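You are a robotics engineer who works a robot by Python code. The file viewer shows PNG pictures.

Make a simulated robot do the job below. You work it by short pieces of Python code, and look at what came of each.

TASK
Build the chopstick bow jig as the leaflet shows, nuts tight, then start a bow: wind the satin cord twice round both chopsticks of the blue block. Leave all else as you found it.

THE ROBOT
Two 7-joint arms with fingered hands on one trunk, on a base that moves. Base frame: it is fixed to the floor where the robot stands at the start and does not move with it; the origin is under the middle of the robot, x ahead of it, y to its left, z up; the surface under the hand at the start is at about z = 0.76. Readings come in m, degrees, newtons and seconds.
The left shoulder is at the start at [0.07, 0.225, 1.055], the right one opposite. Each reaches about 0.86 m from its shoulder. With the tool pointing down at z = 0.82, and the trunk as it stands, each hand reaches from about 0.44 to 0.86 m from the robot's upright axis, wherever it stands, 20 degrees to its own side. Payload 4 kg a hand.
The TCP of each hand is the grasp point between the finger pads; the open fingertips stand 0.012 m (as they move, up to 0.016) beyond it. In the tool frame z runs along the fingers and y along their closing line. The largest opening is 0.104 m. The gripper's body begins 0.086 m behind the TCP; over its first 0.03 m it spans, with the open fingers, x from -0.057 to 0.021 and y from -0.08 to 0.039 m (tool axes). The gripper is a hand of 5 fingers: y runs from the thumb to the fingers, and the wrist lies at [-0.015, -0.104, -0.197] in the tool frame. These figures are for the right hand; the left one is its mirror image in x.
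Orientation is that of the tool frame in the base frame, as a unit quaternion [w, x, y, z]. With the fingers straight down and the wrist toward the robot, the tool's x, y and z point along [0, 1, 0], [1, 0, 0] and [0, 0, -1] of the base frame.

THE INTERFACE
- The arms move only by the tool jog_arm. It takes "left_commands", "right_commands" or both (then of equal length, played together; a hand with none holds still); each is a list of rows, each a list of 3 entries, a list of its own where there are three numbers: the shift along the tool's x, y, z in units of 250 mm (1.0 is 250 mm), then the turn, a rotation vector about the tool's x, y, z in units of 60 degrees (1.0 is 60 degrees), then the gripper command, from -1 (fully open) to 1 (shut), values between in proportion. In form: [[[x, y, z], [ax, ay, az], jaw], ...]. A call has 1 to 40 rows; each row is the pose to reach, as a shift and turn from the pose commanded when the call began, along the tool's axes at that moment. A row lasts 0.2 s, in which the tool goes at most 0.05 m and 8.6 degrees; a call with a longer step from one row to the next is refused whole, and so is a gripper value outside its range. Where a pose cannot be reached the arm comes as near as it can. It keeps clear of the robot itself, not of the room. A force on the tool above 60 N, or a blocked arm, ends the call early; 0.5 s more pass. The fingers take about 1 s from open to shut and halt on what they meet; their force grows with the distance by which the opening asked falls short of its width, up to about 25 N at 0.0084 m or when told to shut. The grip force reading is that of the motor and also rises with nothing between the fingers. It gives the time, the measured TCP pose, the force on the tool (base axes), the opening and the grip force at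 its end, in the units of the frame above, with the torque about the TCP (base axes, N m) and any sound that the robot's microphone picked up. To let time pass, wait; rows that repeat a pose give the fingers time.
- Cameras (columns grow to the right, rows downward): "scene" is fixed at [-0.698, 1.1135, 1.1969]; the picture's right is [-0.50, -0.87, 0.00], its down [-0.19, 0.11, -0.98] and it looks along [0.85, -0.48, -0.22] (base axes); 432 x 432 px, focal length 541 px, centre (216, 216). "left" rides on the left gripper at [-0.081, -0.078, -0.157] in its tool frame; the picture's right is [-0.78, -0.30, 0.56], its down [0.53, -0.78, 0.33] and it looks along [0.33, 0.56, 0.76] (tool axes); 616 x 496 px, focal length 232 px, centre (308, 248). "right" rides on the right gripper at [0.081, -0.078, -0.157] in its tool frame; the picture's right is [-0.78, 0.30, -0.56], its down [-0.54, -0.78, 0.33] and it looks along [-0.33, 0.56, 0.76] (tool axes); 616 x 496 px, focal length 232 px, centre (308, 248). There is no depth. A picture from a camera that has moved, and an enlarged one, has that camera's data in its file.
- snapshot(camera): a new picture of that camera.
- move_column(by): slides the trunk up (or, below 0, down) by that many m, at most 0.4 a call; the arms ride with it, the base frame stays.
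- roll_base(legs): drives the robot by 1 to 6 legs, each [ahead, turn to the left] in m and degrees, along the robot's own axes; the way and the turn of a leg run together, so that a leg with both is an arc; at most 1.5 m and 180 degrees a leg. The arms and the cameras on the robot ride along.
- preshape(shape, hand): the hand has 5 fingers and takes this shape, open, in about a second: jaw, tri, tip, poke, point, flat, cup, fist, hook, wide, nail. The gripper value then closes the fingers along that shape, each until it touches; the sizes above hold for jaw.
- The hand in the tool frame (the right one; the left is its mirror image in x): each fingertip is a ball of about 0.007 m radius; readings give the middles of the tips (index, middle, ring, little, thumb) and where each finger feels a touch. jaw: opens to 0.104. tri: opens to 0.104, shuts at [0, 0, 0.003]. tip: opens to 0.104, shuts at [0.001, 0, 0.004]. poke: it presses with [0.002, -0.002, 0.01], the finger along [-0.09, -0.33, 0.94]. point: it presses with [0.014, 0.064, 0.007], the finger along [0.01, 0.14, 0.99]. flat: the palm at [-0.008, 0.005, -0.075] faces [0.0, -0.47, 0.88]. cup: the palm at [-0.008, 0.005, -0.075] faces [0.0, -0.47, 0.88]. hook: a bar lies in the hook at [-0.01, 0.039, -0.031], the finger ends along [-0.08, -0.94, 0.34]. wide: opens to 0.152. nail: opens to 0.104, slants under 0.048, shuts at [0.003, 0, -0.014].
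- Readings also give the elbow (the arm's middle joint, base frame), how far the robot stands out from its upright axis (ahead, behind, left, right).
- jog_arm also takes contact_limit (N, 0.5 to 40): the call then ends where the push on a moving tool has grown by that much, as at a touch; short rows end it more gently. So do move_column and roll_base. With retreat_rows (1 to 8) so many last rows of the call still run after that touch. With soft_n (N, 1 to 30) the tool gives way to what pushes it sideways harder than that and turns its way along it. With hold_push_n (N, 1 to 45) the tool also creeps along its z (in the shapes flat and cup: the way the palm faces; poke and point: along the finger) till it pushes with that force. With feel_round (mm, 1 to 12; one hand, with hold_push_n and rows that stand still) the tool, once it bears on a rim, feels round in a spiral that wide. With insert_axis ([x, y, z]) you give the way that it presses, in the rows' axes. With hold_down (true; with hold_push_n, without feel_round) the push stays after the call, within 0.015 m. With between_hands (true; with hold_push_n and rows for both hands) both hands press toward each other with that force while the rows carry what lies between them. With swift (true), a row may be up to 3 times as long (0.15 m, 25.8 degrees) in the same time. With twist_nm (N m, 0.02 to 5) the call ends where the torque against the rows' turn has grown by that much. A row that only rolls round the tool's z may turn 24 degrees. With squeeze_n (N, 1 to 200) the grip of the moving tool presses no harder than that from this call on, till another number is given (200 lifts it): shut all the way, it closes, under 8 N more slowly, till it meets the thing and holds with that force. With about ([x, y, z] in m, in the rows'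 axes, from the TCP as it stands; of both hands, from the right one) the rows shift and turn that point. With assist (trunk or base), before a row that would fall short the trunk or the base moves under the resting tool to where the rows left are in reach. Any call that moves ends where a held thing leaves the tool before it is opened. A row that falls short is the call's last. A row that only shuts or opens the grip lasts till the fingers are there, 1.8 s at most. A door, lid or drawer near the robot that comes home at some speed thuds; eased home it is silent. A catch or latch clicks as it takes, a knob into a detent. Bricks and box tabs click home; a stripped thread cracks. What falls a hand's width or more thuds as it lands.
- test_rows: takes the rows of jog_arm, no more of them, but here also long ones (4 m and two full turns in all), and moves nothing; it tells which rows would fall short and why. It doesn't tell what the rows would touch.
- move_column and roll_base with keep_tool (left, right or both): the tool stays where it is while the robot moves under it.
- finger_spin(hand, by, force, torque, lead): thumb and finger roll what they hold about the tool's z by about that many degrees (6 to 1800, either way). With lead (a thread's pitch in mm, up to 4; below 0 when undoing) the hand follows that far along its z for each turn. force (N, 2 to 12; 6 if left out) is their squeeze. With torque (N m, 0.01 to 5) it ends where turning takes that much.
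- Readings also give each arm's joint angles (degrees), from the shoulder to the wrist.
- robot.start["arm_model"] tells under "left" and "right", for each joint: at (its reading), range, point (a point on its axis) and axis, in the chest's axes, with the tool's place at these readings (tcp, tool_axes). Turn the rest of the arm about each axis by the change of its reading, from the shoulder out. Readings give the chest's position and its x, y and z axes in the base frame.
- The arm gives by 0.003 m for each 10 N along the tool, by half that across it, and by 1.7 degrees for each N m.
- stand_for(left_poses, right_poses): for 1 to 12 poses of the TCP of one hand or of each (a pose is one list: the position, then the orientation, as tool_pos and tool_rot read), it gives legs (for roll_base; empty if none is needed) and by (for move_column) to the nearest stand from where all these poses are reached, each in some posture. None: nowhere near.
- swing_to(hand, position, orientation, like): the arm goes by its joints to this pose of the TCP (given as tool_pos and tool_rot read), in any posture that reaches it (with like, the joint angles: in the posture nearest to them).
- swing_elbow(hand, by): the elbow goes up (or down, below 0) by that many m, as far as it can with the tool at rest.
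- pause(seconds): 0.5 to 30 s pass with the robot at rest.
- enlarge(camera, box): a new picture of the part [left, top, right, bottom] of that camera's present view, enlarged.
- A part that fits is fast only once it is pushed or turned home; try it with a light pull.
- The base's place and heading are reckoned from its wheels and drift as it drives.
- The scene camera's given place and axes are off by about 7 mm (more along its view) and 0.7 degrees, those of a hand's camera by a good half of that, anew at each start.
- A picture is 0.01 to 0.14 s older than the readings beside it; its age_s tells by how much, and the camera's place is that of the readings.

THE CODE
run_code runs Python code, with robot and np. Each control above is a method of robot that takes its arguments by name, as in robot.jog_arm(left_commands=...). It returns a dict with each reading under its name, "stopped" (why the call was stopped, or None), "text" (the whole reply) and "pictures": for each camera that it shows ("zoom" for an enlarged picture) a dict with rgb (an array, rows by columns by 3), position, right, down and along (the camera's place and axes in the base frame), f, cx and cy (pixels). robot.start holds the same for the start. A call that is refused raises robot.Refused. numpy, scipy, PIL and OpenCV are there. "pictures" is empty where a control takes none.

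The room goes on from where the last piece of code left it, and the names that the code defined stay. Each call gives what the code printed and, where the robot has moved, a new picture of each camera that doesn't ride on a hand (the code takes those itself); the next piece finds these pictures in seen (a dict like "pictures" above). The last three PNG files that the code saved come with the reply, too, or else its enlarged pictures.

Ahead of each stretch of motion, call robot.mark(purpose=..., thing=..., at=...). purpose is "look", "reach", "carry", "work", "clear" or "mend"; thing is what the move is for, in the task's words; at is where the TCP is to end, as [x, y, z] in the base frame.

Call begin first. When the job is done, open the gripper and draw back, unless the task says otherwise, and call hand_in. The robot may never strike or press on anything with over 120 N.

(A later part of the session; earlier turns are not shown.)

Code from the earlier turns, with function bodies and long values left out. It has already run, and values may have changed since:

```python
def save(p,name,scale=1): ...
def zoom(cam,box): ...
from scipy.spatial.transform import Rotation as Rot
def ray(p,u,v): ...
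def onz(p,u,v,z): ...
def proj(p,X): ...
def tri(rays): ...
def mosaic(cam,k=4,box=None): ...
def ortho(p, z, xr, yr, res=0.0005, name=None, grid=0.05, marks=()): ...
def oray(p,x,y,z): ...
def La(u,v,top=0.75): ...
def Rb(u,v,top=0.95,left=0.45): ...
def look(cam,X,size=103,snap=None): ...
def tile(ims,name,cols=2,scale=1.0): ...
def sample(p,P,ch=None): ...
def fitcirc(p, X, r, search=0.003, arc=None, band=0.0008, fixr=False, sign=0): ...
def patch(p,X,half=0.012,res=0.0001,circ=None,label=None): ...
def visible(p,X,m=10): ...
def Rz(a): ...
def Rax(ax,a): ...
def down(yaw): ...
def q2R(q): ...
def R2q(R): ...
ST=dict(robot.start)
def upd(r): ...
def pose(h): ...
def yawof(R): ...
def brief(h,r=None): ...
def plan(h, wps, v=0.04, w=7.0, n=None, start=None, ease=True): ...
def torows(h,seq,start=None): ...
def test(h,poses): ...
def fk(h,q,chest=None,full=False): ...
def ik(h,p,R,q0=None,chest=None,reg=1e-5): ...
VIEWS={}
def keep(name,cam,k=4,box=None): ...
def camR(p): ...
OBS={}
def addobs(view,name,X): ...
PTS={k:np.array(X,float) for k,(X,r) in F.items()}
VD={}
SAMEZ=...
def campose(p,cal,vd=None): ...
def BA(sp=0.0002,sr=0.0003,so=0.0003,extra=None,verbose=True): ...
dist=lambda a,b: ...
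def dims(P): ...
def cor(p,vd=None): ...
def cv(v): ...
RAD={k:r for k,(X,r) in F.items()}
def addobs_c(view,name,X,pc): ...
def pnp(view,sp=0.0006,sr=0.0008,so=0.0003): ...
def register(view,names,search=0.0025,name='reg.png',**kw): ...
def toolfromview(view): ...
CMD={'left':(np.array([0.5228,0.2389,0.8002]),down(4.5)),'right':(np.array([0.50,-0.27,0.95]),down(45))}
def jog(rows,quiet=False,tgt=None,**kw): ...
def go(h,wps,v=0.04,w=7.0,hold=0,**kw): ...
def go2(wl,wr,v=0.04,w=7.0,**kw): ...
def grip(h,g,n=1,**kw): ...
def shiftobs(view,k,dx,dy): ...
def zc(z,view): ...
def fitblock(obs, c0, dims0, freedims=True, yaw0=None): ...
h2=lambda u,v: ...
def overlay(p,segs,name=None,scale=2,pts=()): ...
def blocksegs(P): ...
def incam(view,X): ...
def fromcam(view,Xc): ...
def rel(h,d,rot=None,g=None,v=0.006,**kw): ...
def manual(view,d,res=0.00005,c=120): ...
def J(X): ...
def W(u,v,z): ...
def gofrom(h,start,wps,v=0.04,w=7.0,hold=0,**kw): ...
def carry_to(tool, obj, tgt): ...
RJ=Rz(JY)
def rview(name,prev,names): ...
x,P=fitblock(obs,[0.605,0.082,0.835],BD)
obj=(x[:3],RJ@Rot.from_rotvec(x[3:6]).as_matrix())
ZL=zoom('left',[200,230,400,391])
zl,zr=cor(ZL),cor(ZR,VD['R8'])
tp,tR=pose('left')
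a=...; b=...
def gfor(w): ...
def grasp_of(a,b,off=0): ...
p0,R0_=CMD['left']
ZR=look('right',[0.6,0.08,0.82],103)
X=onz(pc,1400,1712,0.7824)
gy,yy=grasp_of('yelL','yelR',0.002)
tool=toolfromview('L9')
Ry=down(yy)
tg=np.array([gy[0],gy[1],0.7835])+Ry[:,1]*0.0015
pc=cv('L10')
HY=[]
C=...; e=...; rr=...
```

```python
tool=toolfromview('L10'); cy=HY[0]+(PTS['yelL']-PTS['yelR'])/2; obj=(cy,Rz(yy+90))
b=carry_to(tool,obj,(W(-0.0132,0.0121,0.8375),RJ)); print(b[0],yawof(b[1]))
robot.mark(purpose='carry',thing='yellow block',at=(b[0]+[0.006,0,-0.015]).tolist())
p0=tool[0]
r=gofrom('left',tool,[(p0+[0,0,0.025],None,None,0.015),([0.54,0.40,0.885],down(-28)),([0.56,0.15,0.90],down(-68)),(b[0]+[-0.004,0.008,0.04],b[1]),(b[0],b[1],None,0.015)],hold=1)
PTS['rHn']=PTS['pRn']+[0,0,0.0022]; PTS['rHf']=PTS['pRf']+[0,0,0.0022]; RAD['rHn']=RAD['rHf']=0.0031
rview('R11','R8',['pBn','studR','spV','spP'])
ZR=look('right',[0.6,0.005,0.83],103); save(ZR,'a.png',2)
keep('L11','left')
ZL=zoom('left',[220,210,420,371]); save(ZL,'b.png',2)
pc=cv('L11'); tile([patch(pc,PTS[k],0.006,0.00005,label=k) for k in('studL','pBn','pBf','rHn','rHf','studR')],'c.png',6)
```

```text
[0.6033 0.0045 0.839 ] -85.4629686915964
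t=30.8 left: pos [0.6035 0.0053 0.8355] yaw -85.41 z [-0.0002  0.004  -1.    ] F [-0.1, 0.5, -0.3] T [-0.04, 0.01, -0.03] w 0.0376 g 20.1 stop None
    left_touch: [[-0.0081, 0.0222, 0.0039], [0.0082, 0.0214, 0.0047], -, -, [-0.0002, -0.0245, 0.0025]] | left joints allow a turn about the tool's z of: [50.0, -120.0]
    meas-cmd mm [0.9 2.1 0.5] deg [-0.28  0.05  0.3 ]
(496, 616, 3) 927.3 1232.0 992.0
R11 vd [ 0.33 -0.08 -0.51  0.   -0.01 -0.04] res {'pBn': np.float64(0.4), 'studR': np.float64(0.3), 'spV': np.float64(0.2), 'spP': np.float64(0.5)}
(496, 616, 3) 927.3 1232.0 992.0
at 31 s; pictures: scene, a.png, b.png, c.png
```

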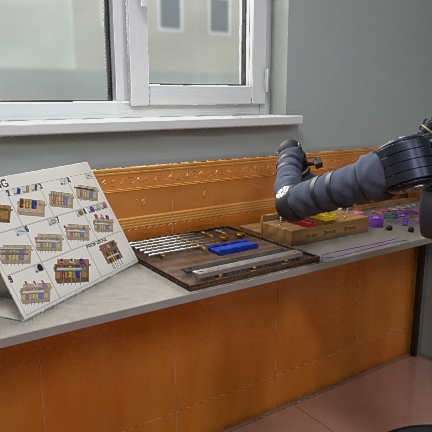

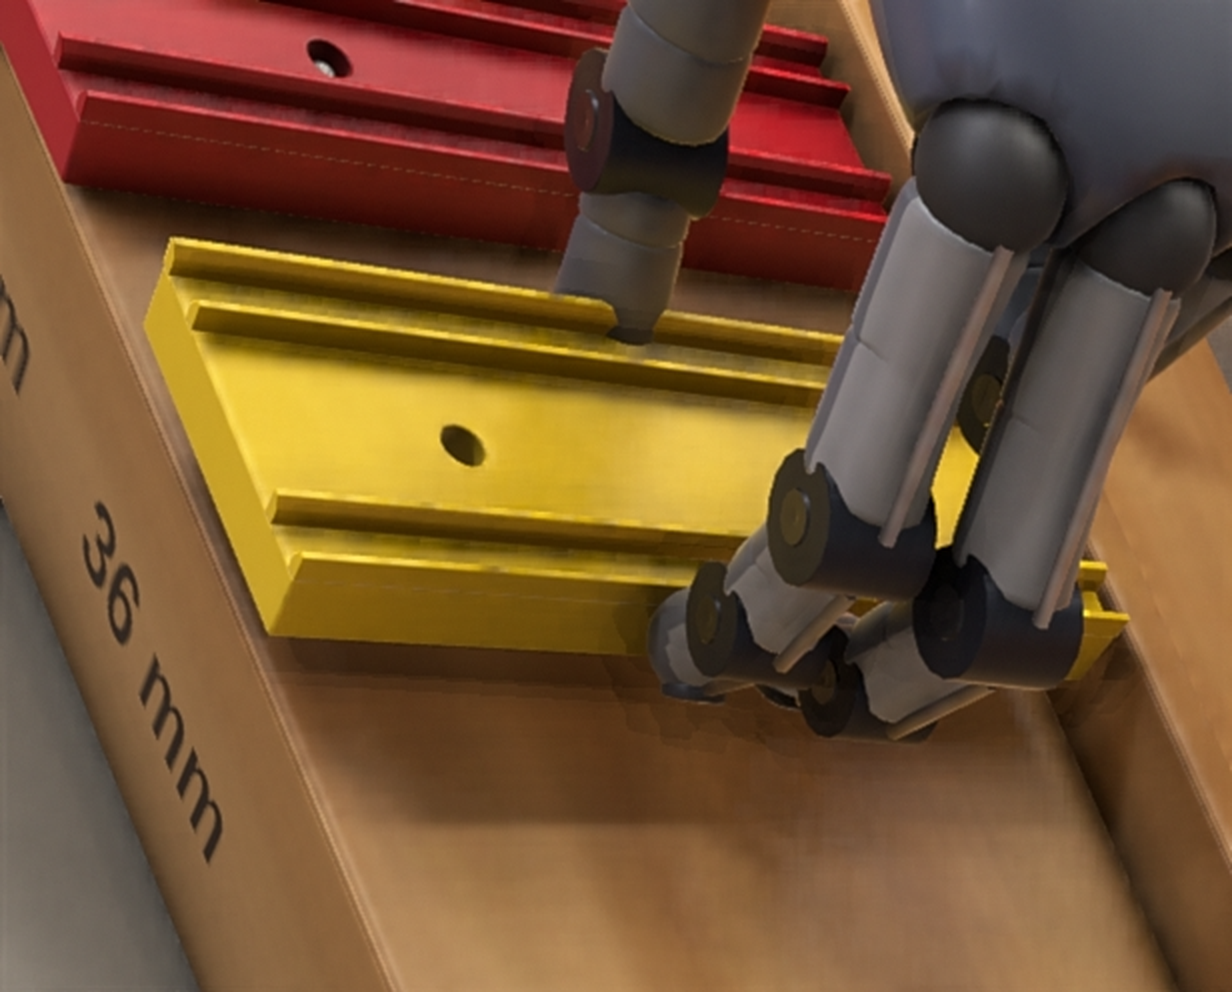

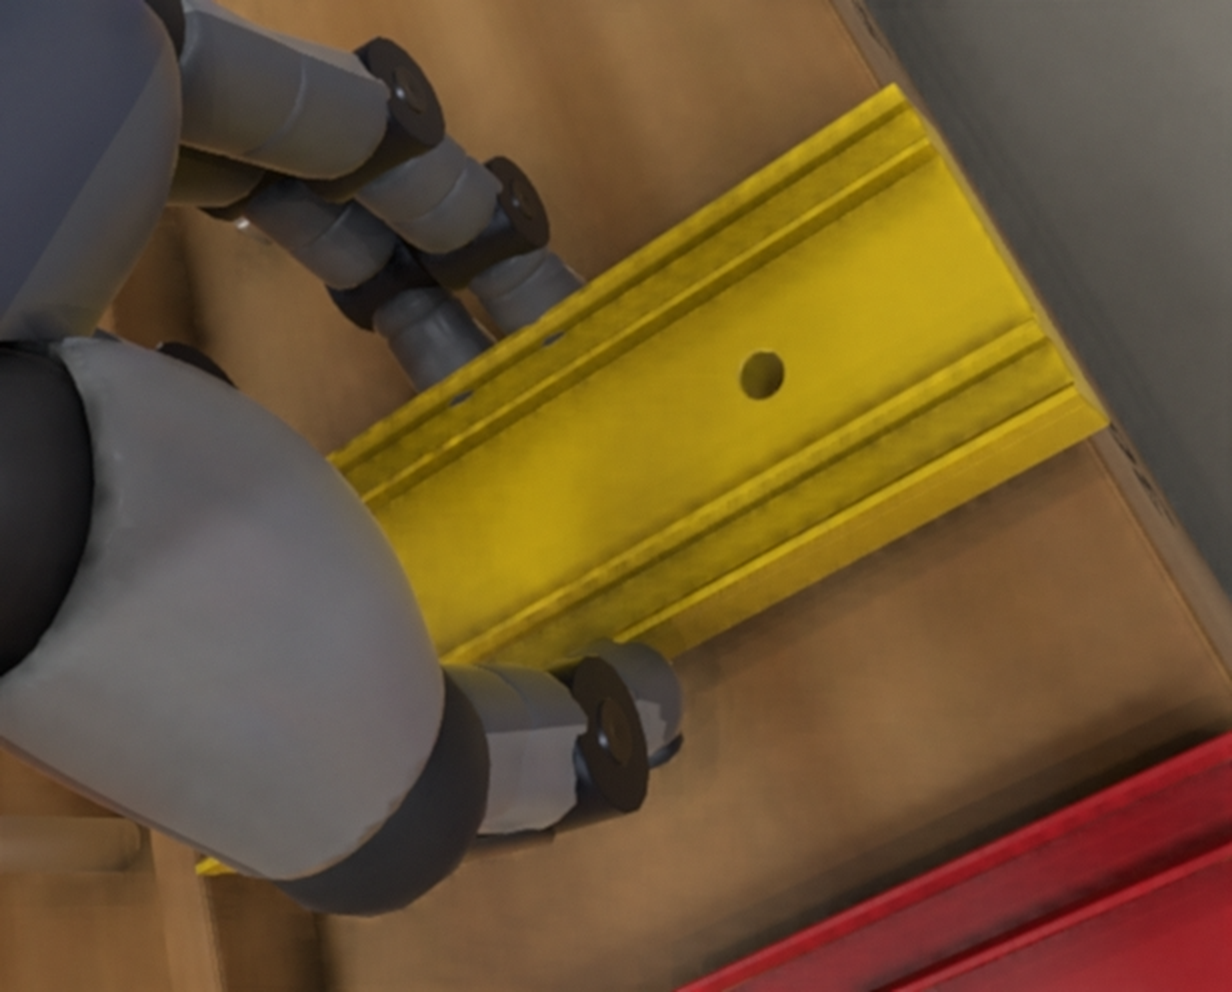

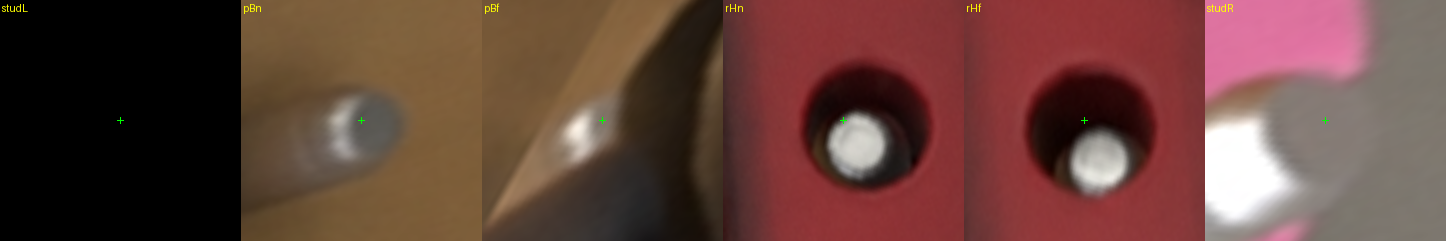

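```python
def manual2(view,d,res=0.00005,c=120):
    pc=cv(view)
    for k,(a,b,ref) in d.items(): addobs_c(view,k,PTS[ref]+np.array([-(b-c)*res,-(a-c)*res,0]),pc)
    pnp(view)
pc=cv('L11')
for k in('spV','spP'):
    C,rr,e=fitcirc(pc,PTS[k],0.0083,search=0.004,sign=-1); print(k,C-PTS[k],rr,e); addobs_c('L11',k,C,pc)
manual2('L11',{'pRn':(134,145,'rHn'),'pRf':(135,159,'rHf'),'pBn':(133,121,'pBn'),'studR':(117,124,'studR')})
zl,zr=zc(ZL,'L11'),zc(ZR,'R11')
obs=[(zl,h2(1111,424),(-1,1,'b')),(zl,h2(762,375),(-0.035,0,'h')),(zl,h2(195,874),(1,1,'r')),(zl,h2(895,83),(-1,-1,'r')),
(zr,h2(269,636),(-1,-1,'b')),(zr,h2(1081,680),(1,-1,'b')),(zr,h2(143,325),(-1,1,'b')),(zr,h2(1131,617),(1,-1,'r')),(zr,h2(171,237),(-1,1,'r')),(zr,h2(462,445),(-0.035,0,'h'))]
x,P=fitblock(obs,[0.605,0.005,0.835],np.array([0.0672,0.0227,0.0102,0.004]))
for s in[(1,1,'b'),(1,-1,'b'),(-0.035,0,'h'),(0.035,0,'h')]: print(s,J(P(s)))
print(J(PTS['pYn']),J(PTS['pYf']),J(toolfromview('L11')[0]))
```

```text
spV [-0.     -0.0004  0.    ] 0.008637675796736008 0.00014412708181437515
spP [-0.0002 -0.0003  0.    ] 0.008505361694824886 0.00020348508258849073
L11 vd [ 0.14  0.62  0.28  0.62 -0.87 -1.06] res {'spV': np.float64(0.1), 'spP': np.float64(1.0), 'pRn': np.float64(1.1), 'pRf': np.float64(0.4), 'pBn': np.float64(2.3), 'studR': np.float64(2.4)}
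centre [0.6061 0.0053 0.8355] rot(deg, about u,v,z) [ 0.36  0.13 -0.25] dims [0.0674 0.0229 0.0101 0.0042] res [1.3 0.1 0.4 0.9 0.5 0.9 0.5 0.6 1.  0.8]
(1, 1, 'b') [0.0558 0.034  0.8254]
(1, -1, 'b') [ 0.0556 -0.0117  0.8251]
(-0.035, 0, 'h') [-0.0466  0.0116  0.8356]
(0.035, 0, 'h') [0.0234 0.0113 0.8355]
[-0.0423  0.0117  0.8206] [0.0277 0.0115 0.8206] [-0.013   0.0103  0.8362]
at 31 s; pictures: none, as the robot has not moved
```

```python
tool=toolfromview('L11'); obj=(x[:3],RJ@Rot.from_rotvec(x[3:6]).as_matrix())
a=carry_to(tool,obj,(W(-0.0075,0.0116,0.8335),RJ))
b=(a[0]+np.array([0,0,-0.015]),a[1])
r=gofrom('left',tool,[(*a,None,0.002),(*b,None,0.003)],w=1.0,contact_limit=4)
print(J(pose('left')[0]))
ZR=look('right',[0.6,0.005,0.83],103); save(ZR,'a.png',1.5)
ZL=zoom('left',[220,210,420,371]); save(ZL,'b.png',1.5)
```

```text
t=33.3 left: pos [0.6071 0.0048 0.8223] yaw -85.18 z [-0.0039 -0.0022 -1.    ] F [-0.3, -0.3, 1.5] T [-0.02, -0.01, -0.02] w 0.0377 g 19.5 stop stopped in row 9 (left hand): the force on the tool changed by as much as was asked; the commanded pose now lies on the row's line, as far along as the tool got
    left_touch: [[-0.0091, 0.0221, 0.0051], [0.0087, 0.0223, 0.003], -, -, [0.0009, -0.0238, 0.0037]] | left joints allow a turn about the tool's z of: [40.0, -180.0] | stopped in row 9 (left hand): the force on the tool changed by as much as was asked; the commanded pose now lies on the row's line, as far along as the tool got
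    meas-cmd mm [0. 0. 0.] deg [0. 0. 0.]
[-0.0107  0.0108  0.8223]
at 33 s; pictures: scene, a.png, b.png
```

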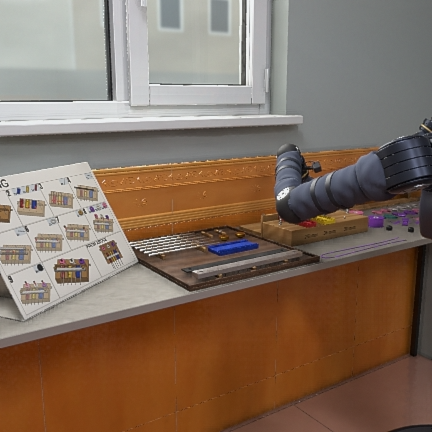

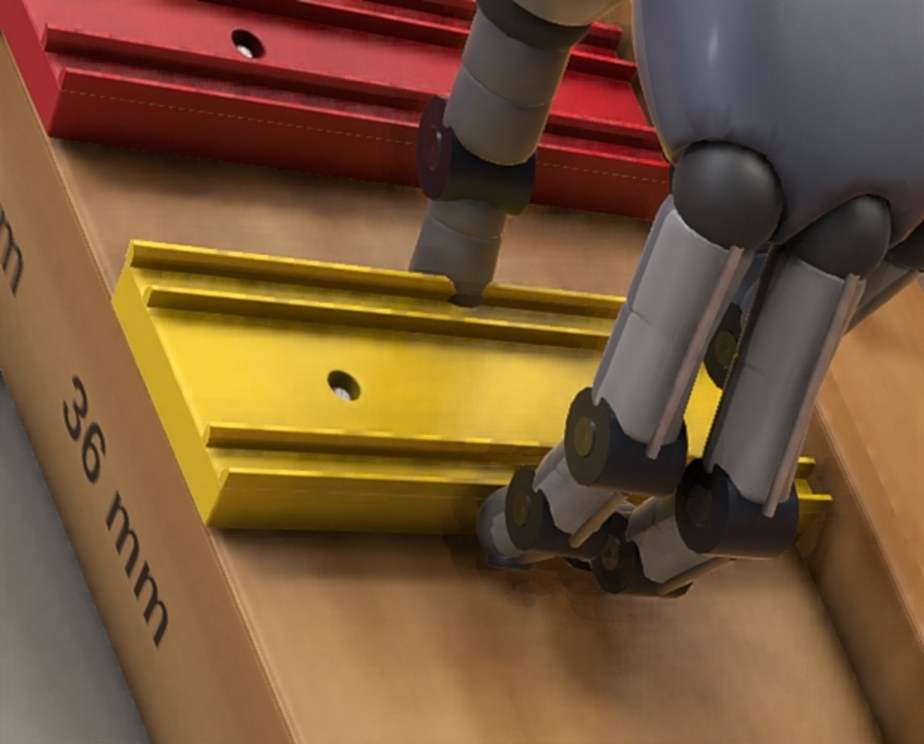

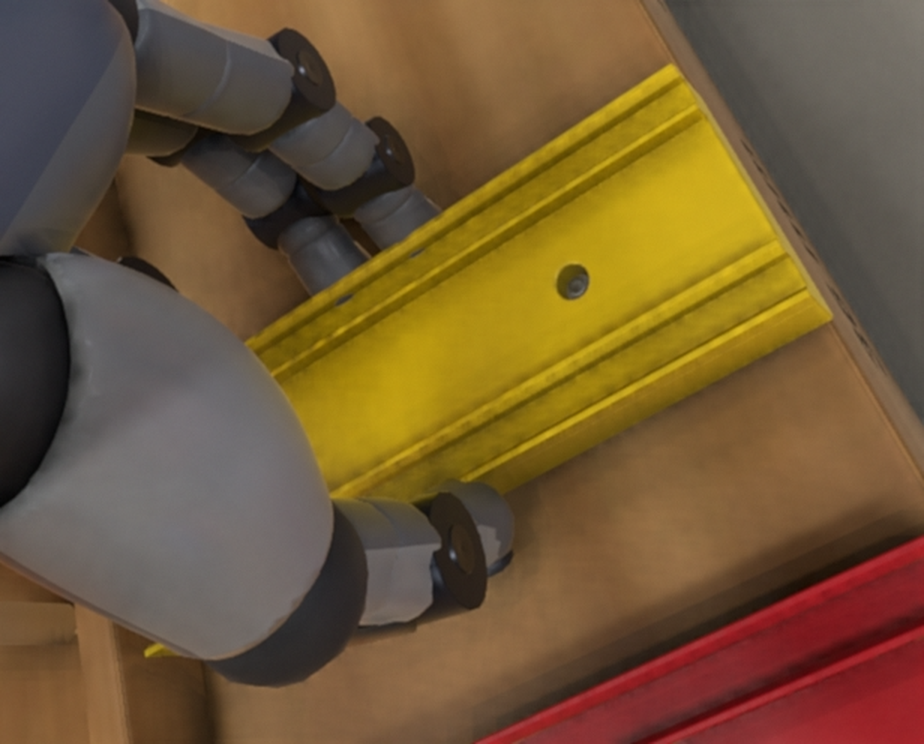

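```python
gb,yb=grasp_of('blueL','blueR',0.008); print(gb,yb)
p0,R0_=CMD['left']
robot.mark(purpose='clear',thing='yellow block',at=(p0+[0,0,0.06]).tolist())
r=grip('left',gfor(0.056))
robot.mark(purpose='reach',thing='blue block',at=[gb[0],gb[1],0.783])
r=go('left',[(p0+[-0.002,0,0.03],None,None,0.02),(p0+[-0.012,0.04,0.075],down(-74)),([0.57,0.25,0.885],down(-15),gfor(0.075)),([gb[0],gb[1],0.835],down(yb)),([gb[0],gb[1],0.803],None,None,0.02)],hold=1)
keep('L12','left'); register('L12',['blueR','nutR','rubR','barR','washR'])
tool=toolfromview('L12'); print(tool[0])
save(VIEWS['L12'],'a.png',0.5)
```

```text
[0.5709 0.3246 0.7813] 4.633324879820543
t=34.8 left: pos [0.6071 0.0048 0.8218] yaw -85.18 z [-0.0039 -0.0022 -1.    ] F [-0.7, -0.1, -0.4] T [0.03, -0.01, 0.02] w 0.0574 g 0.0 stop None
    left_mean force: [0.18, 0.03, 0.48] | right_mean force: [0.1, 0.26, 0.01] | left joints allow a turn about the tool's z of: [40.0, -180.0]
    meas-cmd mm [ 0.   0.  -0.5] deg [0. 0. 0.]
t=38.7 left: pos [0.5716 0.3244 0.8031] yaw 4.54 z [ 0.0016 -0.0042 -1.    ] F [1.1, -0.2, -0.1] T [0.01, 0.02, -0.01] w 0.0766 g 0.0 stop None
    left joints allow a turn about the tool's z of: [190.0, -140.0]
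    meas-cmd mm [ 0.7 -0.2  0.1] deg [-0.24 -0.09 -0.1 ]
(496, 616, 3) 927.3 1232.0 992.0
L12 vd [-1.02 -0.22 -0.72 -0.67 -2.4  -0.84] res {'blueR': np.float64(22.1), 'nutR': np.float64(2.8), 'rubR': np.float64(1.0), 'washR': np.float64(0.7)}
[0.5719 0.3238 0.8041]
at 39 s; pictures: scene, reg.png, a.png
```

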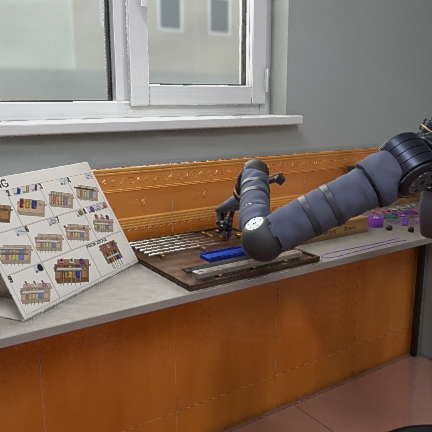

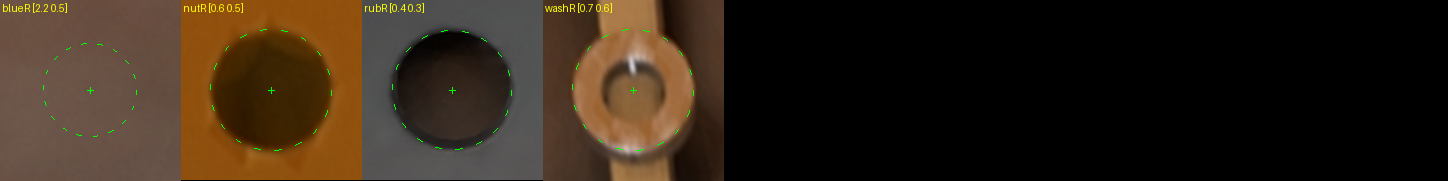

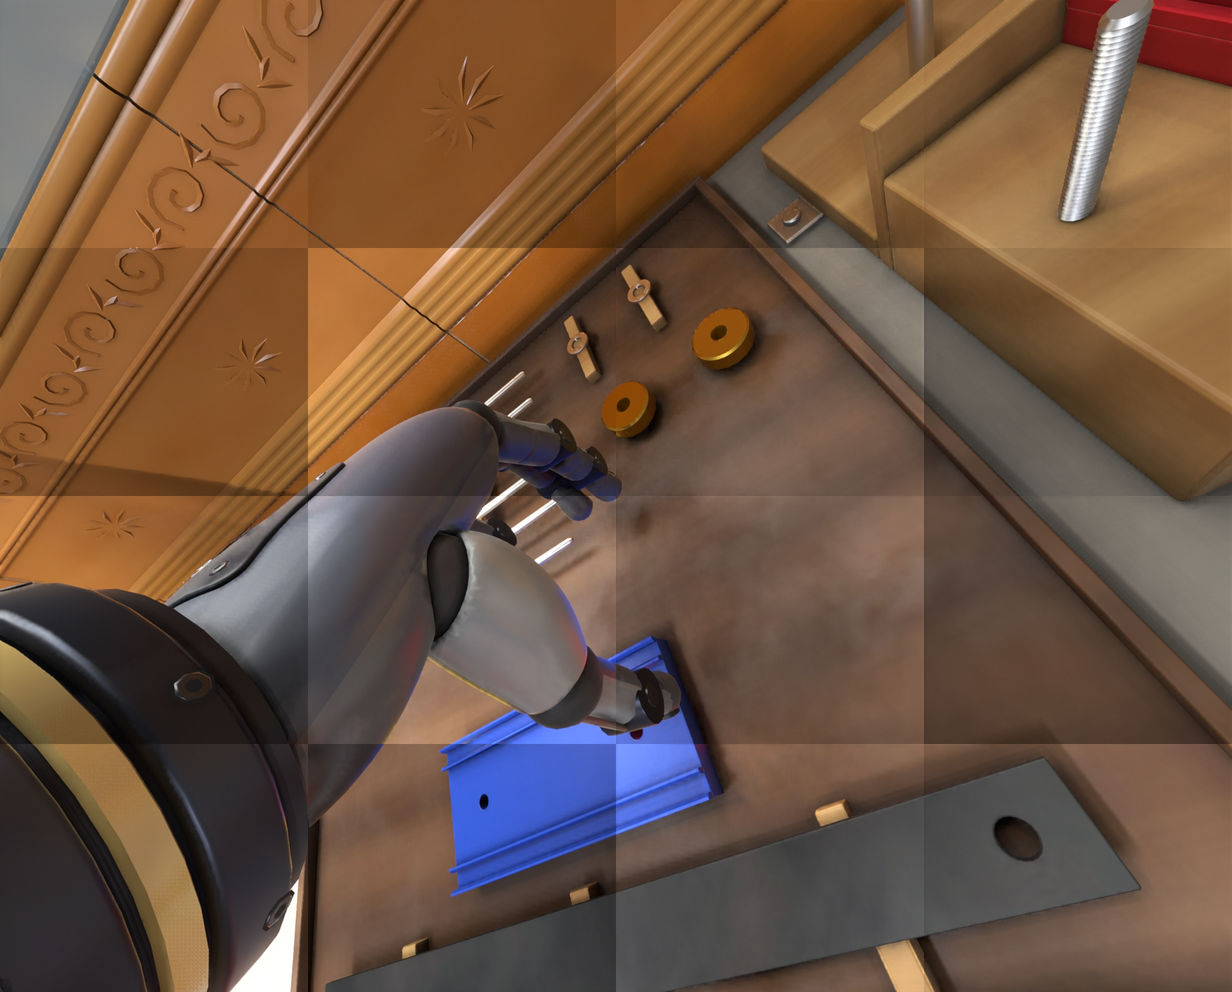

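```python
print(r['text']); 
del OBS[('L12','blueR')]; VD['L12']=np.zeros(6); register('L12',['nutR','nutL','rubR','washR','washL'])
pc=cv('L12')
ortho(pc,0.7813,(0.43,0.66),(0.24,0.52),0.0003,'a.png',grid=0.02)
save(zoom('scene',[120,200,300,300]),'b.png',2.5)
```

```text
time_s: 38.7
left_tool_pos: [0.5716, 0.3244, 0.8031]
left_tool_rot: [0.002, 0.679, 0.735, -0.001]
left_ft_force: [1.1, -0.2, -0.1]
left_wrist_torque: [0.01, 0.02, -0.01]
left_width: 0.0766
left_grasp_force: 0.0
left_shape: tri
left_fingertips: [[-0.0095, 0.0451, 0.0045], [0.0084, 0.0454, 0.005], [0.0248, -0.0068, -0.0543], [0.0358, -0.0088, -0.0621], [0.0002, -0.0465, 0.0029]]
left_joint angles: [37.4, 52.2, -29.9, 106.8, 42.4, -80.2, 36.2]
left_elbow: [0.2116, 0.4785, 0.9007]
right_tool_pos: [0.4974, -0.2696, 0.9506]
right_tool_rot: [0.0, 0.382, 0.924, 0.001]
right_ft_force: [0.7, 0.5, -0.1]
right_wrist_torque: [-0.03, 0.0, -0.02]
right_width: 0.1034
right_grasp_force: 0.1
right_shape: jaw
right_fingertips: [[0.0059, 0.0581, 0.003], [-0.0109, 0.0593, 0.0041], [-0.0286, 0.0591, 0.0], [-0.0426, 0.0566, -0.0193], [-0.0001, -0.059, 0.0019]]
right_joint angles: [75.3, 68.8, -55.6, 110.6, 95.0, -74.3, -4.3]
right_elbow: [0.2021, -0.5273, 1.0388]
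left joints allow a turn about the tool's z of: [190.0, -140.0]
trunk travel left (down, up): [-0.553, 0.387]
robot x, y, heading: [0.0029, 0.0026, 0.1]
stands out: [0.643, 0.27, 0.56, 0.602]
chest position: [0.0007, 0.0003, 1.0583]
chest axes: [[1.0, 0.0, -0.0001], [0.0, 1.0, 0.0001], [0.0001, -0.0001, 1.0]]
L12 vd [-0.39 -0.28 -0.14 -0.26  0.28 -0.91] res {'nutR': np.float64(0.2), 'rubR': np.float64(0.3), 'washR': np.float64(0.3), 'nutL': np.float64(0.2), 'washL': np.float64(0.2)}
at 39 s; pictures: reg.png, a.png, b.png
```

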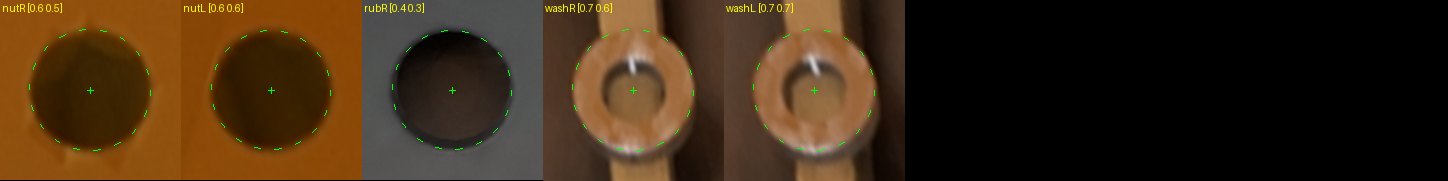

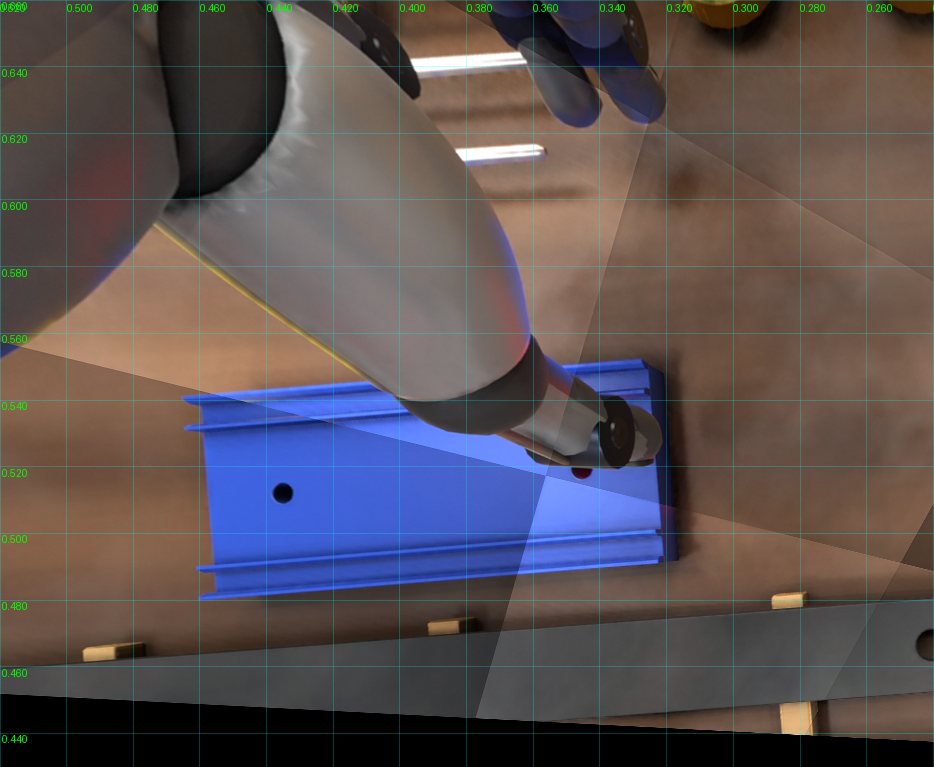

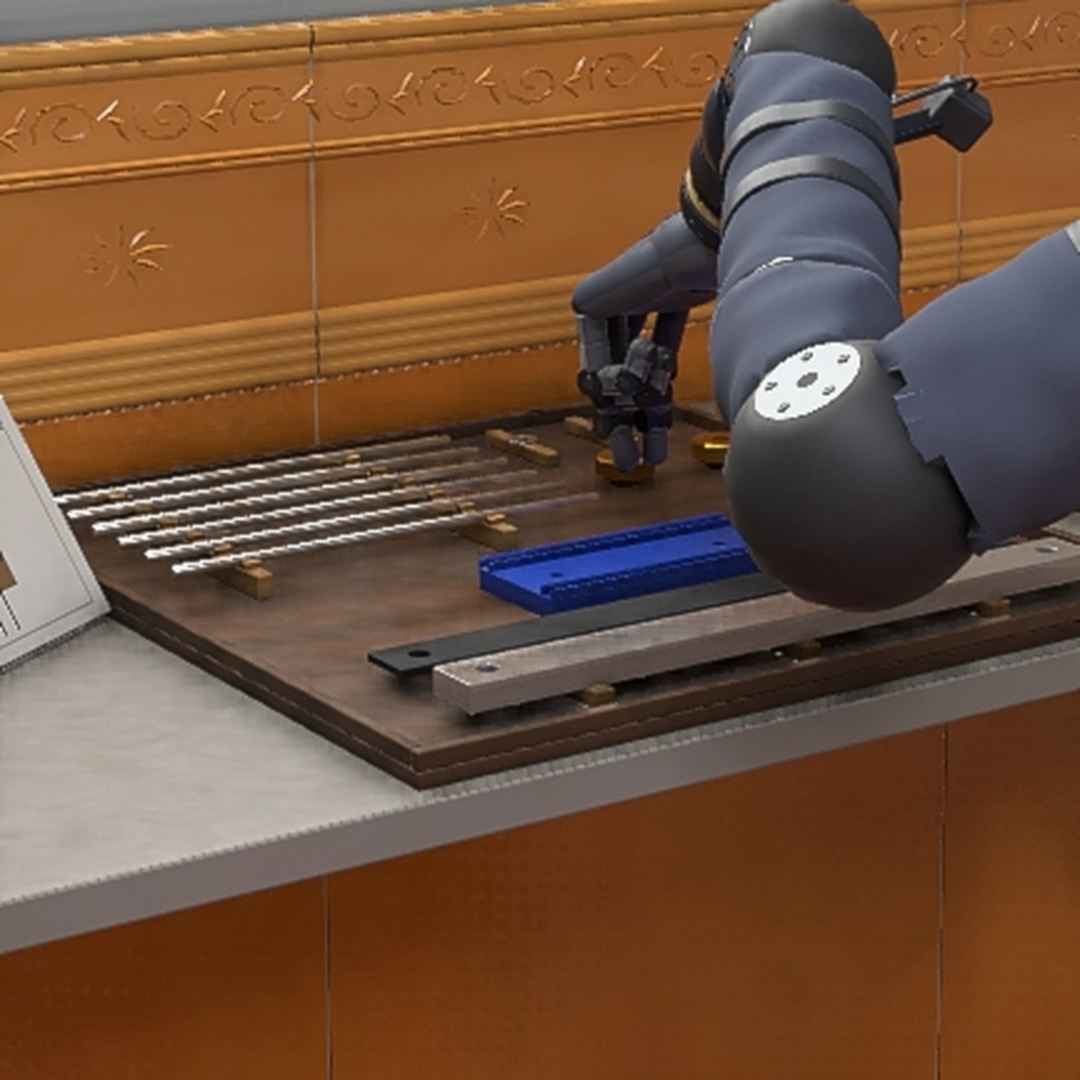

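```python
for k in('blueL','blueR'):
    PTS[k+'0']=PTS[k].copy()
    for key in[q for q in OBS if q[1]==k]: OBS[(key[0],k+'0')]=OBS.pop(key)
SAMEZ[0]=['blueR0','blueL0','redL','redR','yelL','yelR']
C1,rr,e=fitcirc(pc,[0.512,0.435,0.7813],0.0031); print(C1,rr,e)
C2,rr,e=fitcirc(pc,[0.5192,0.3455,0.7813],0.0031,search=0.001,arc=(110,250),fixr=True); print(C2,rr,e,np.linalg.norm(C1-C2))
PTS['blueL']=C1; PTS['blueR']=C2
gb,yb=grasp_of('blueL','blueR',-0.012); print(gb,yb)
Rb_=down(yb); dr=(PTS['rubL']-PTS['rubR']); dr/=np.linalg.norm(dr); nr=np.array([dr[1],-dr[0],0]); print('gap',(gb-PTS['rubR'])@nr-0.0297-0.014)
tool=toolfromview('L12'); tb=gb+Rb_[:,1]*0.007
robot.mark(purpose='mend',thing='blue block',at=[tb[0],tb[1],0.783])
r=gofrom('left',tool,[(tool[0]+[-0.012,0.018,0.008],None,None,0.025),([tb[0]+0.006,tb[1]-0.01,0.812],Rb_,gfor(0.0685),0.03),([tb[0],tb[1],0.801],Rb_,None,0.015)],hold=1)
print(ST['left_fingertips'])
keep('L13','left'); register('L13',['nutR','nutL','rubR','washR','washL','rubL'])
pc=cv('L13'); C,rr,e=fitcirc(pc,PTS['blueR'],0.0031); print(C-PTS['blueR'])
tool=toolfromview('L13'); print(tool[0],tb); th=tool[0]+tool[1]@np.array(ST['left_fingertips'][4]); print('thumb to block side',(gb-th)@Rb_[:,1]-0.0297,'to strip',(th-PTS['rubR'])@nr-0.014)
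ortho(pc,0.7818,(0.44,0.58),(0.30,0.48),0.0002,'a.png',grid=0.01,marks=[th,C])
```

```text
[0.5122 0.4353 0.7813] 0.0029992842810960944 4.758201995166788e-05
[0.5195 0.3456 0.7813] 0.0031 3.0053578792859654e-06 0.08992910842353416
[0.5149 0.4024 0.7813] 4.698404942055974
gap 0.016586635663084937
t=40.6 left: pos [0.521  0.4041 0.8001] yaw 5.11 z [ 0.0015 -0.0013 -1.    ] F [-0.3, 0.0, -0.1] T [0.03, 0.0, 0.01] w 0.069 g 0.1 stop None
    left joints allow a turn about the tool's z of: [190.0, -140.0]
    meas-cmd mm [0.6 0.4 0.5] deg [-0.17 -0.05  0.27]
[[-0.0091, 0.0417, 0.0038], [0.0079, 0.0418, 0.0041], [0.0248, -0.0068, -0.0543], [0.0358, -0.0088, -0.0621], [-0.0003, -0.0425, 0.0027]]
(496, 616, 3) 927.3 1232.0 992.0
L13 vd [ 0.27  1.37  1.34  0.1  -0.7   0.7 ] res {'nutR': np.float64(0.6), 'nutL': np.float64(0.3), 'washR': np.float64(0.3), 'washL': np.float64(0.2), 'rubL': np.float64(0.2)}
[-0.0024  0.0029  0.    ]
[0.5214 0.4035 0.801 ] [0.5218 0.403  0.7813]
thumb to block side 0.006225740984382801 to strip 0.010361515569666096
at 41 s; pictures: scene, reg.png, a.png
```

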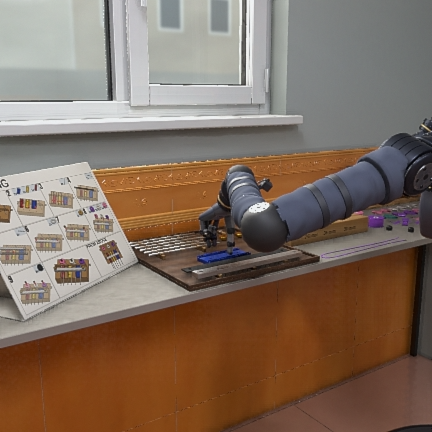

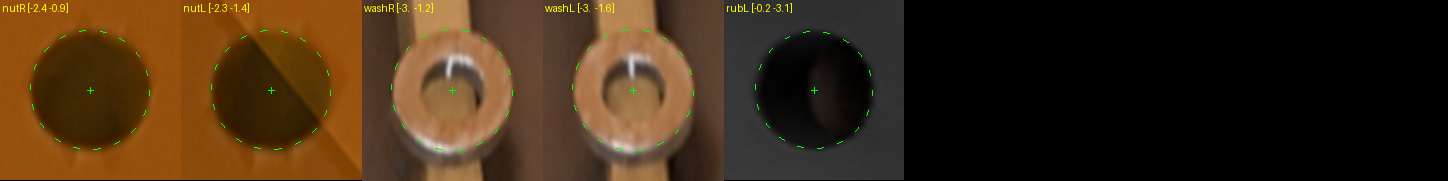

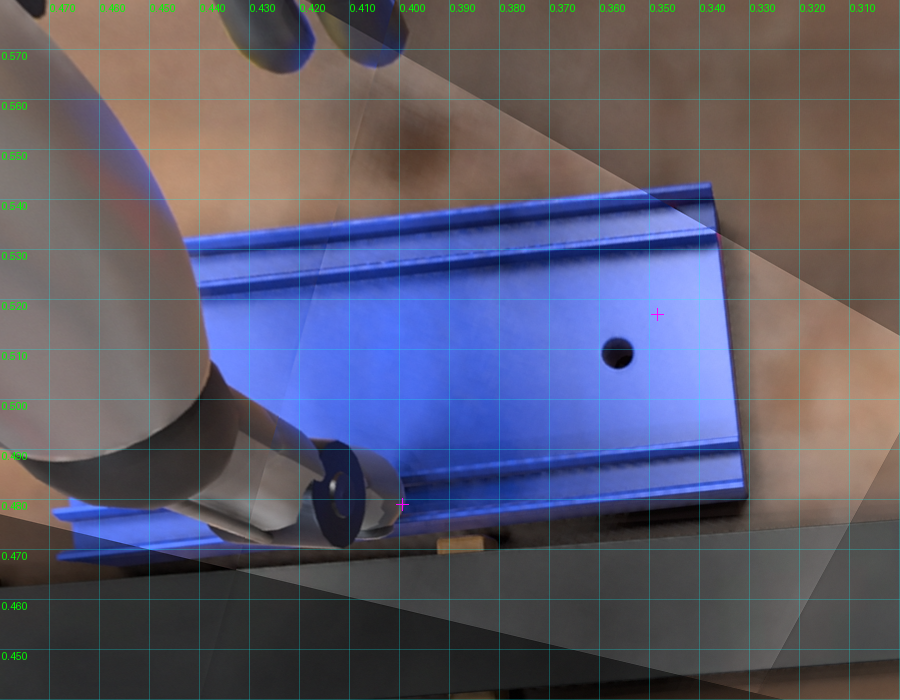

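```python
C,rr,e=fitcirc(pc,[0.5093,0.3563,0.7813],0.0031); print(C,rr,e)
uv0=proj(pc,C)
r=upd(robot.pause(seconds=1.0)); brief('left',r)
keep('L14','left'); register('L14',['nutR','nutL','washR','washL','rubL'])
pc=cv('L14'); C,rr,e=fitcirc(pc,C,0.0031,search=0.005); print(C,rr,e,proj(pc,C)-uv0)
ortho(pc,0.7818,(0.44,0.58),(0.30,0.48),0.0002,'a.png',grid=0.01,marks=[C])
save(zoom('scene',[170,215,270,285]),'b.png',2.5)
```

```text
[0.5096 0.3567 0.7813] 0.0031545755130538145 4.664761711752507e-06
t=41.6 left: pos [0.521  0.404  0.8002] yaw 5.11 z [ 0.0015 -0.0013 -1.    ] F [-0.1, -0.6, 0.1] T [-0.01, -0.02, -0.01] w 0.069 g 0.1 stop None
    left_mean force: [-0.04, -0.19, 0.03] | right_mean force: [0.09, 0.06, -0.15]
(496, 616, 3) 927.3 1232.0 992.0
L14 vd [ 0.67  1.58  1.1   0.12 -0.68  0.7 ] res {'nutR': np.float64(0.7), 'nutL': np.float64(0.0), 'washR': np.float64(0.4), 'washL': np.float64(0.2), 'rubL': np.float64(0.1)}
[0.5096 0.3567 0.7813] 0.0031653298833594842 2.574101442068483e-06 [0.6305 1.8398]
at 42 s; pictures: scene, reg.png, a.png, b.png
```

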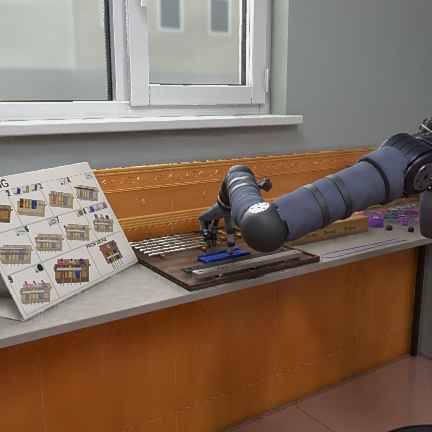

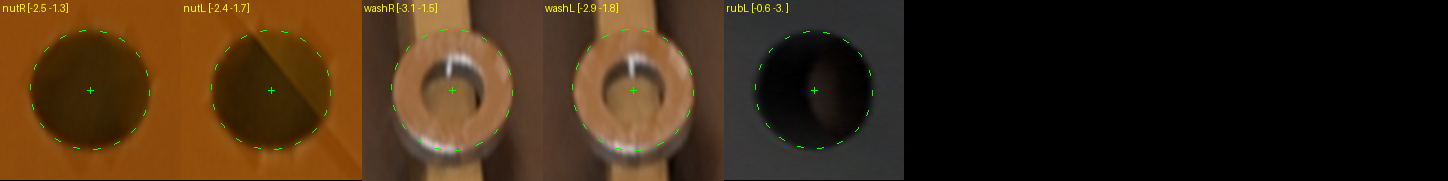

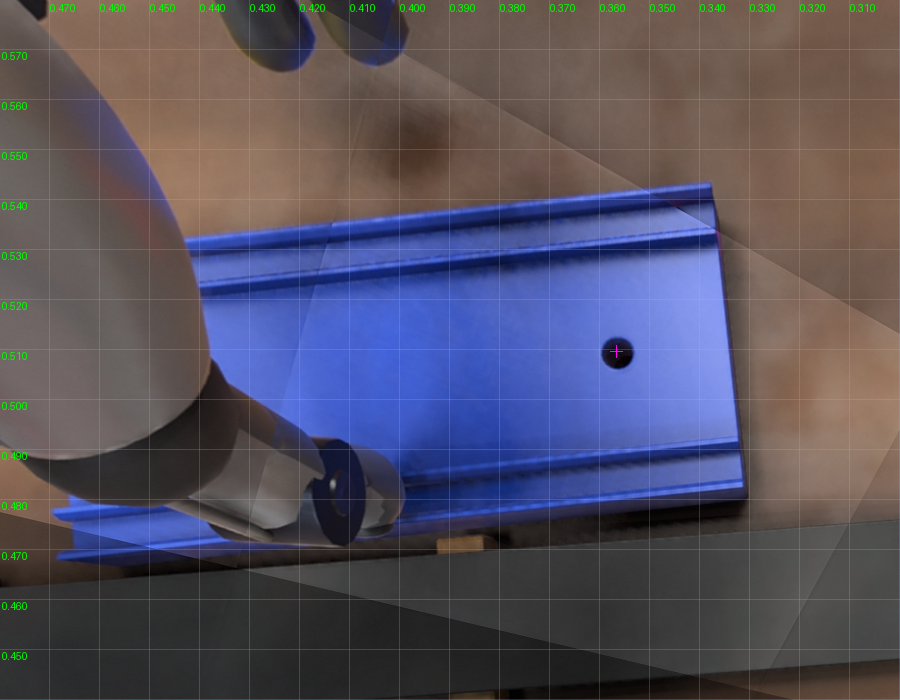

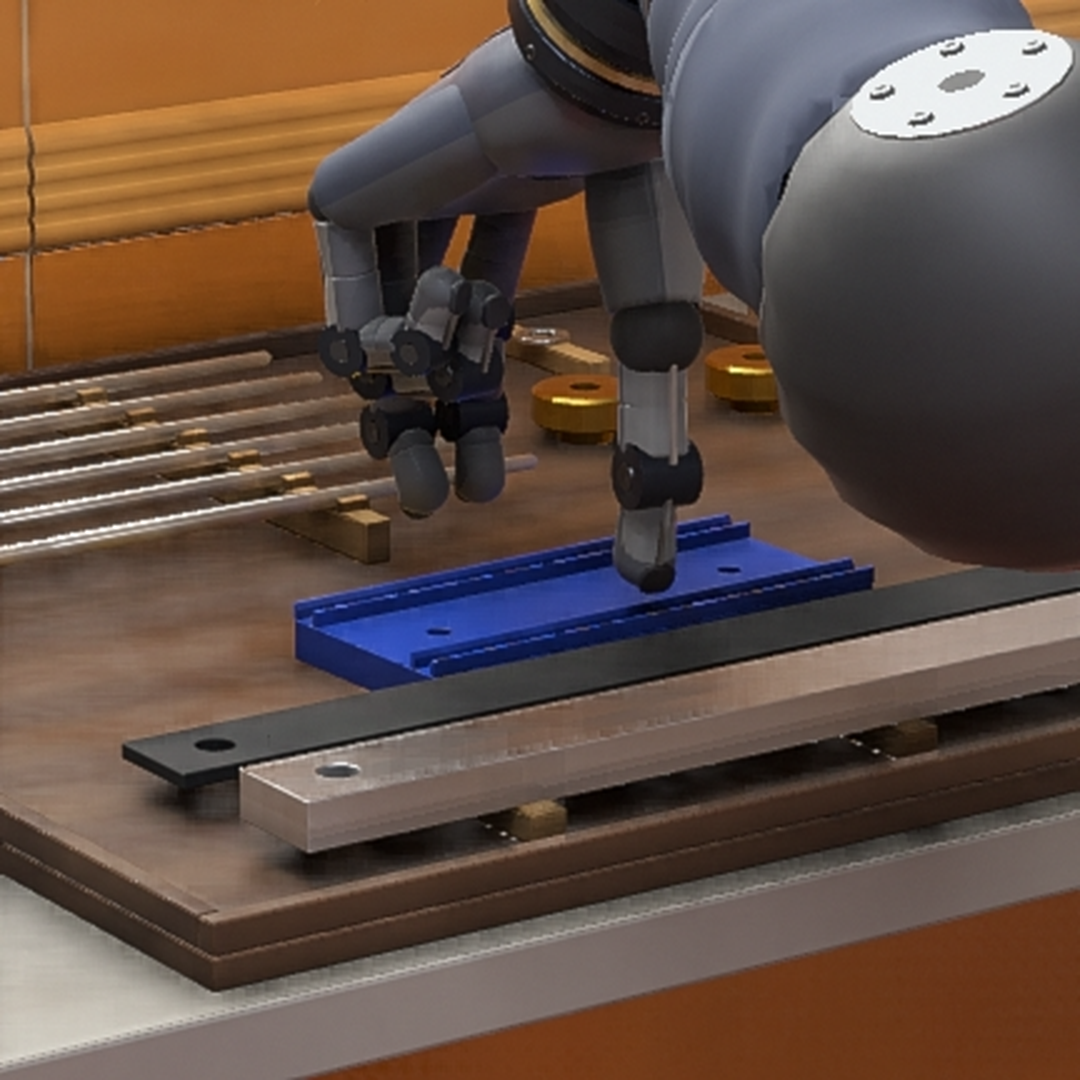

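```python
yb=6.1; Rb_=down(yb); ex,ey=Rb_[:,0],Rb_[:,1]
cb=C+0.045*ex; print(cb)
tool=toolfromview('L14')
t1=cb+ey*0.0265; 
robot.mark(purpose='mend',thing='blue block',at=[*(t1+ey*0.02)[:2],0.791])
r=gofrom('left',tool,[([t1[0],t1[1],0.802],Rb_,gfor(0.016),0.005)],hold=1)
print(ST['left_fingertips'])
r=rel('left',[0,0,-0.014],v=0.004,contact_limit=2)
r=rel('left',ey*0.020,v=0.005,contact_limit=8)
keep('L15','left'); register('L15',['nutR','nutL','washR','rubL'])
pc=cv('L15')
ortho(pc,0.7818,(0.44,0.60),(0.30,0.48),0.0002,'a.png',grid=0.01)
```

```text
[0.5048 0.4015 0.7813]
t=42.7 left: pos [0.5295 0.4054 0.7991] yaw 5.84 z [ 0.003  -0.0027 -1.    ] F [0.6, 1.0, 0.2] T [0.05, 0.0, -0.04] w 0.0212 g 3.4 stop None
    left joints allow a turn about the tool's z of: [190.0, -140.0]
    meas-cmd mm [-0.3  0.9 -1.6] deg [-0.32 -0.23 -0.11]
[[-0.0084, 0.0171, 0.0037], [0.008, 0.017, 0.0046], [0.0257, -0.0073, -0.0558], [0.0358, -0.0088, -0.0621], [-0.0006, -0.0194, 0.0025]]
t=44.2 left: pos [0.5319 0.4056 0.7903] yaw 5.84 z [ 0.003  -0.0027 -1.    ] F [-0.4, -0.2, 0.0] T [-0.01, 0.0, 0.03] w 0.017 g 0.0 stop stopped in row 5 (left hand): the force on the tool changed by as much as was asked; the commanded pose now lies on the row's line, as far along as the tool got
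    left_touch: [-, -, -, -, [-0.0035, -0.0201, 0.0132]] | left joints allow a turn about the tool's z of: [190.0, -140.0] | stopped in row 5 (left hand): the force on the tool changed by as much as was asked; the commanded pose now lies on the row's line, as far along as the tool got
    meas-cmd mm [0. 0. 0.] deg [0. 0. 0.]
t=45.9 left: pos [0.5502 0.4071 0.7914] yaw 5.84 z [ 0.003  -0.0027 -1.    ] F [-0.5, 0.1, -0.2] T [0.0, 0.01, -0.03] w 0.0171 g 0.1 stop None
    left_touch: [-, -, -, -, [-0.001, -0.0127, 0.0089]] | left joints allow a turn about the tool's z of: [180.0, -150.0]
    meas-cmd mm [-1.6 -0.6  1.1] deg [ 0.  0. -0.]
(496, 616, 3) 927.3 1232.0 992.0
L15 vd [-0.37  0.36  1.22  1.34  0.69 -1.31] res {'nutR': np.float64(0.3), 'nutL': np.float64(0.3), 'washR': np.float64(0.4), 'rubL': np.float64(0.6)}
at 46 s; pictures: scene, reg.png, a.png
```

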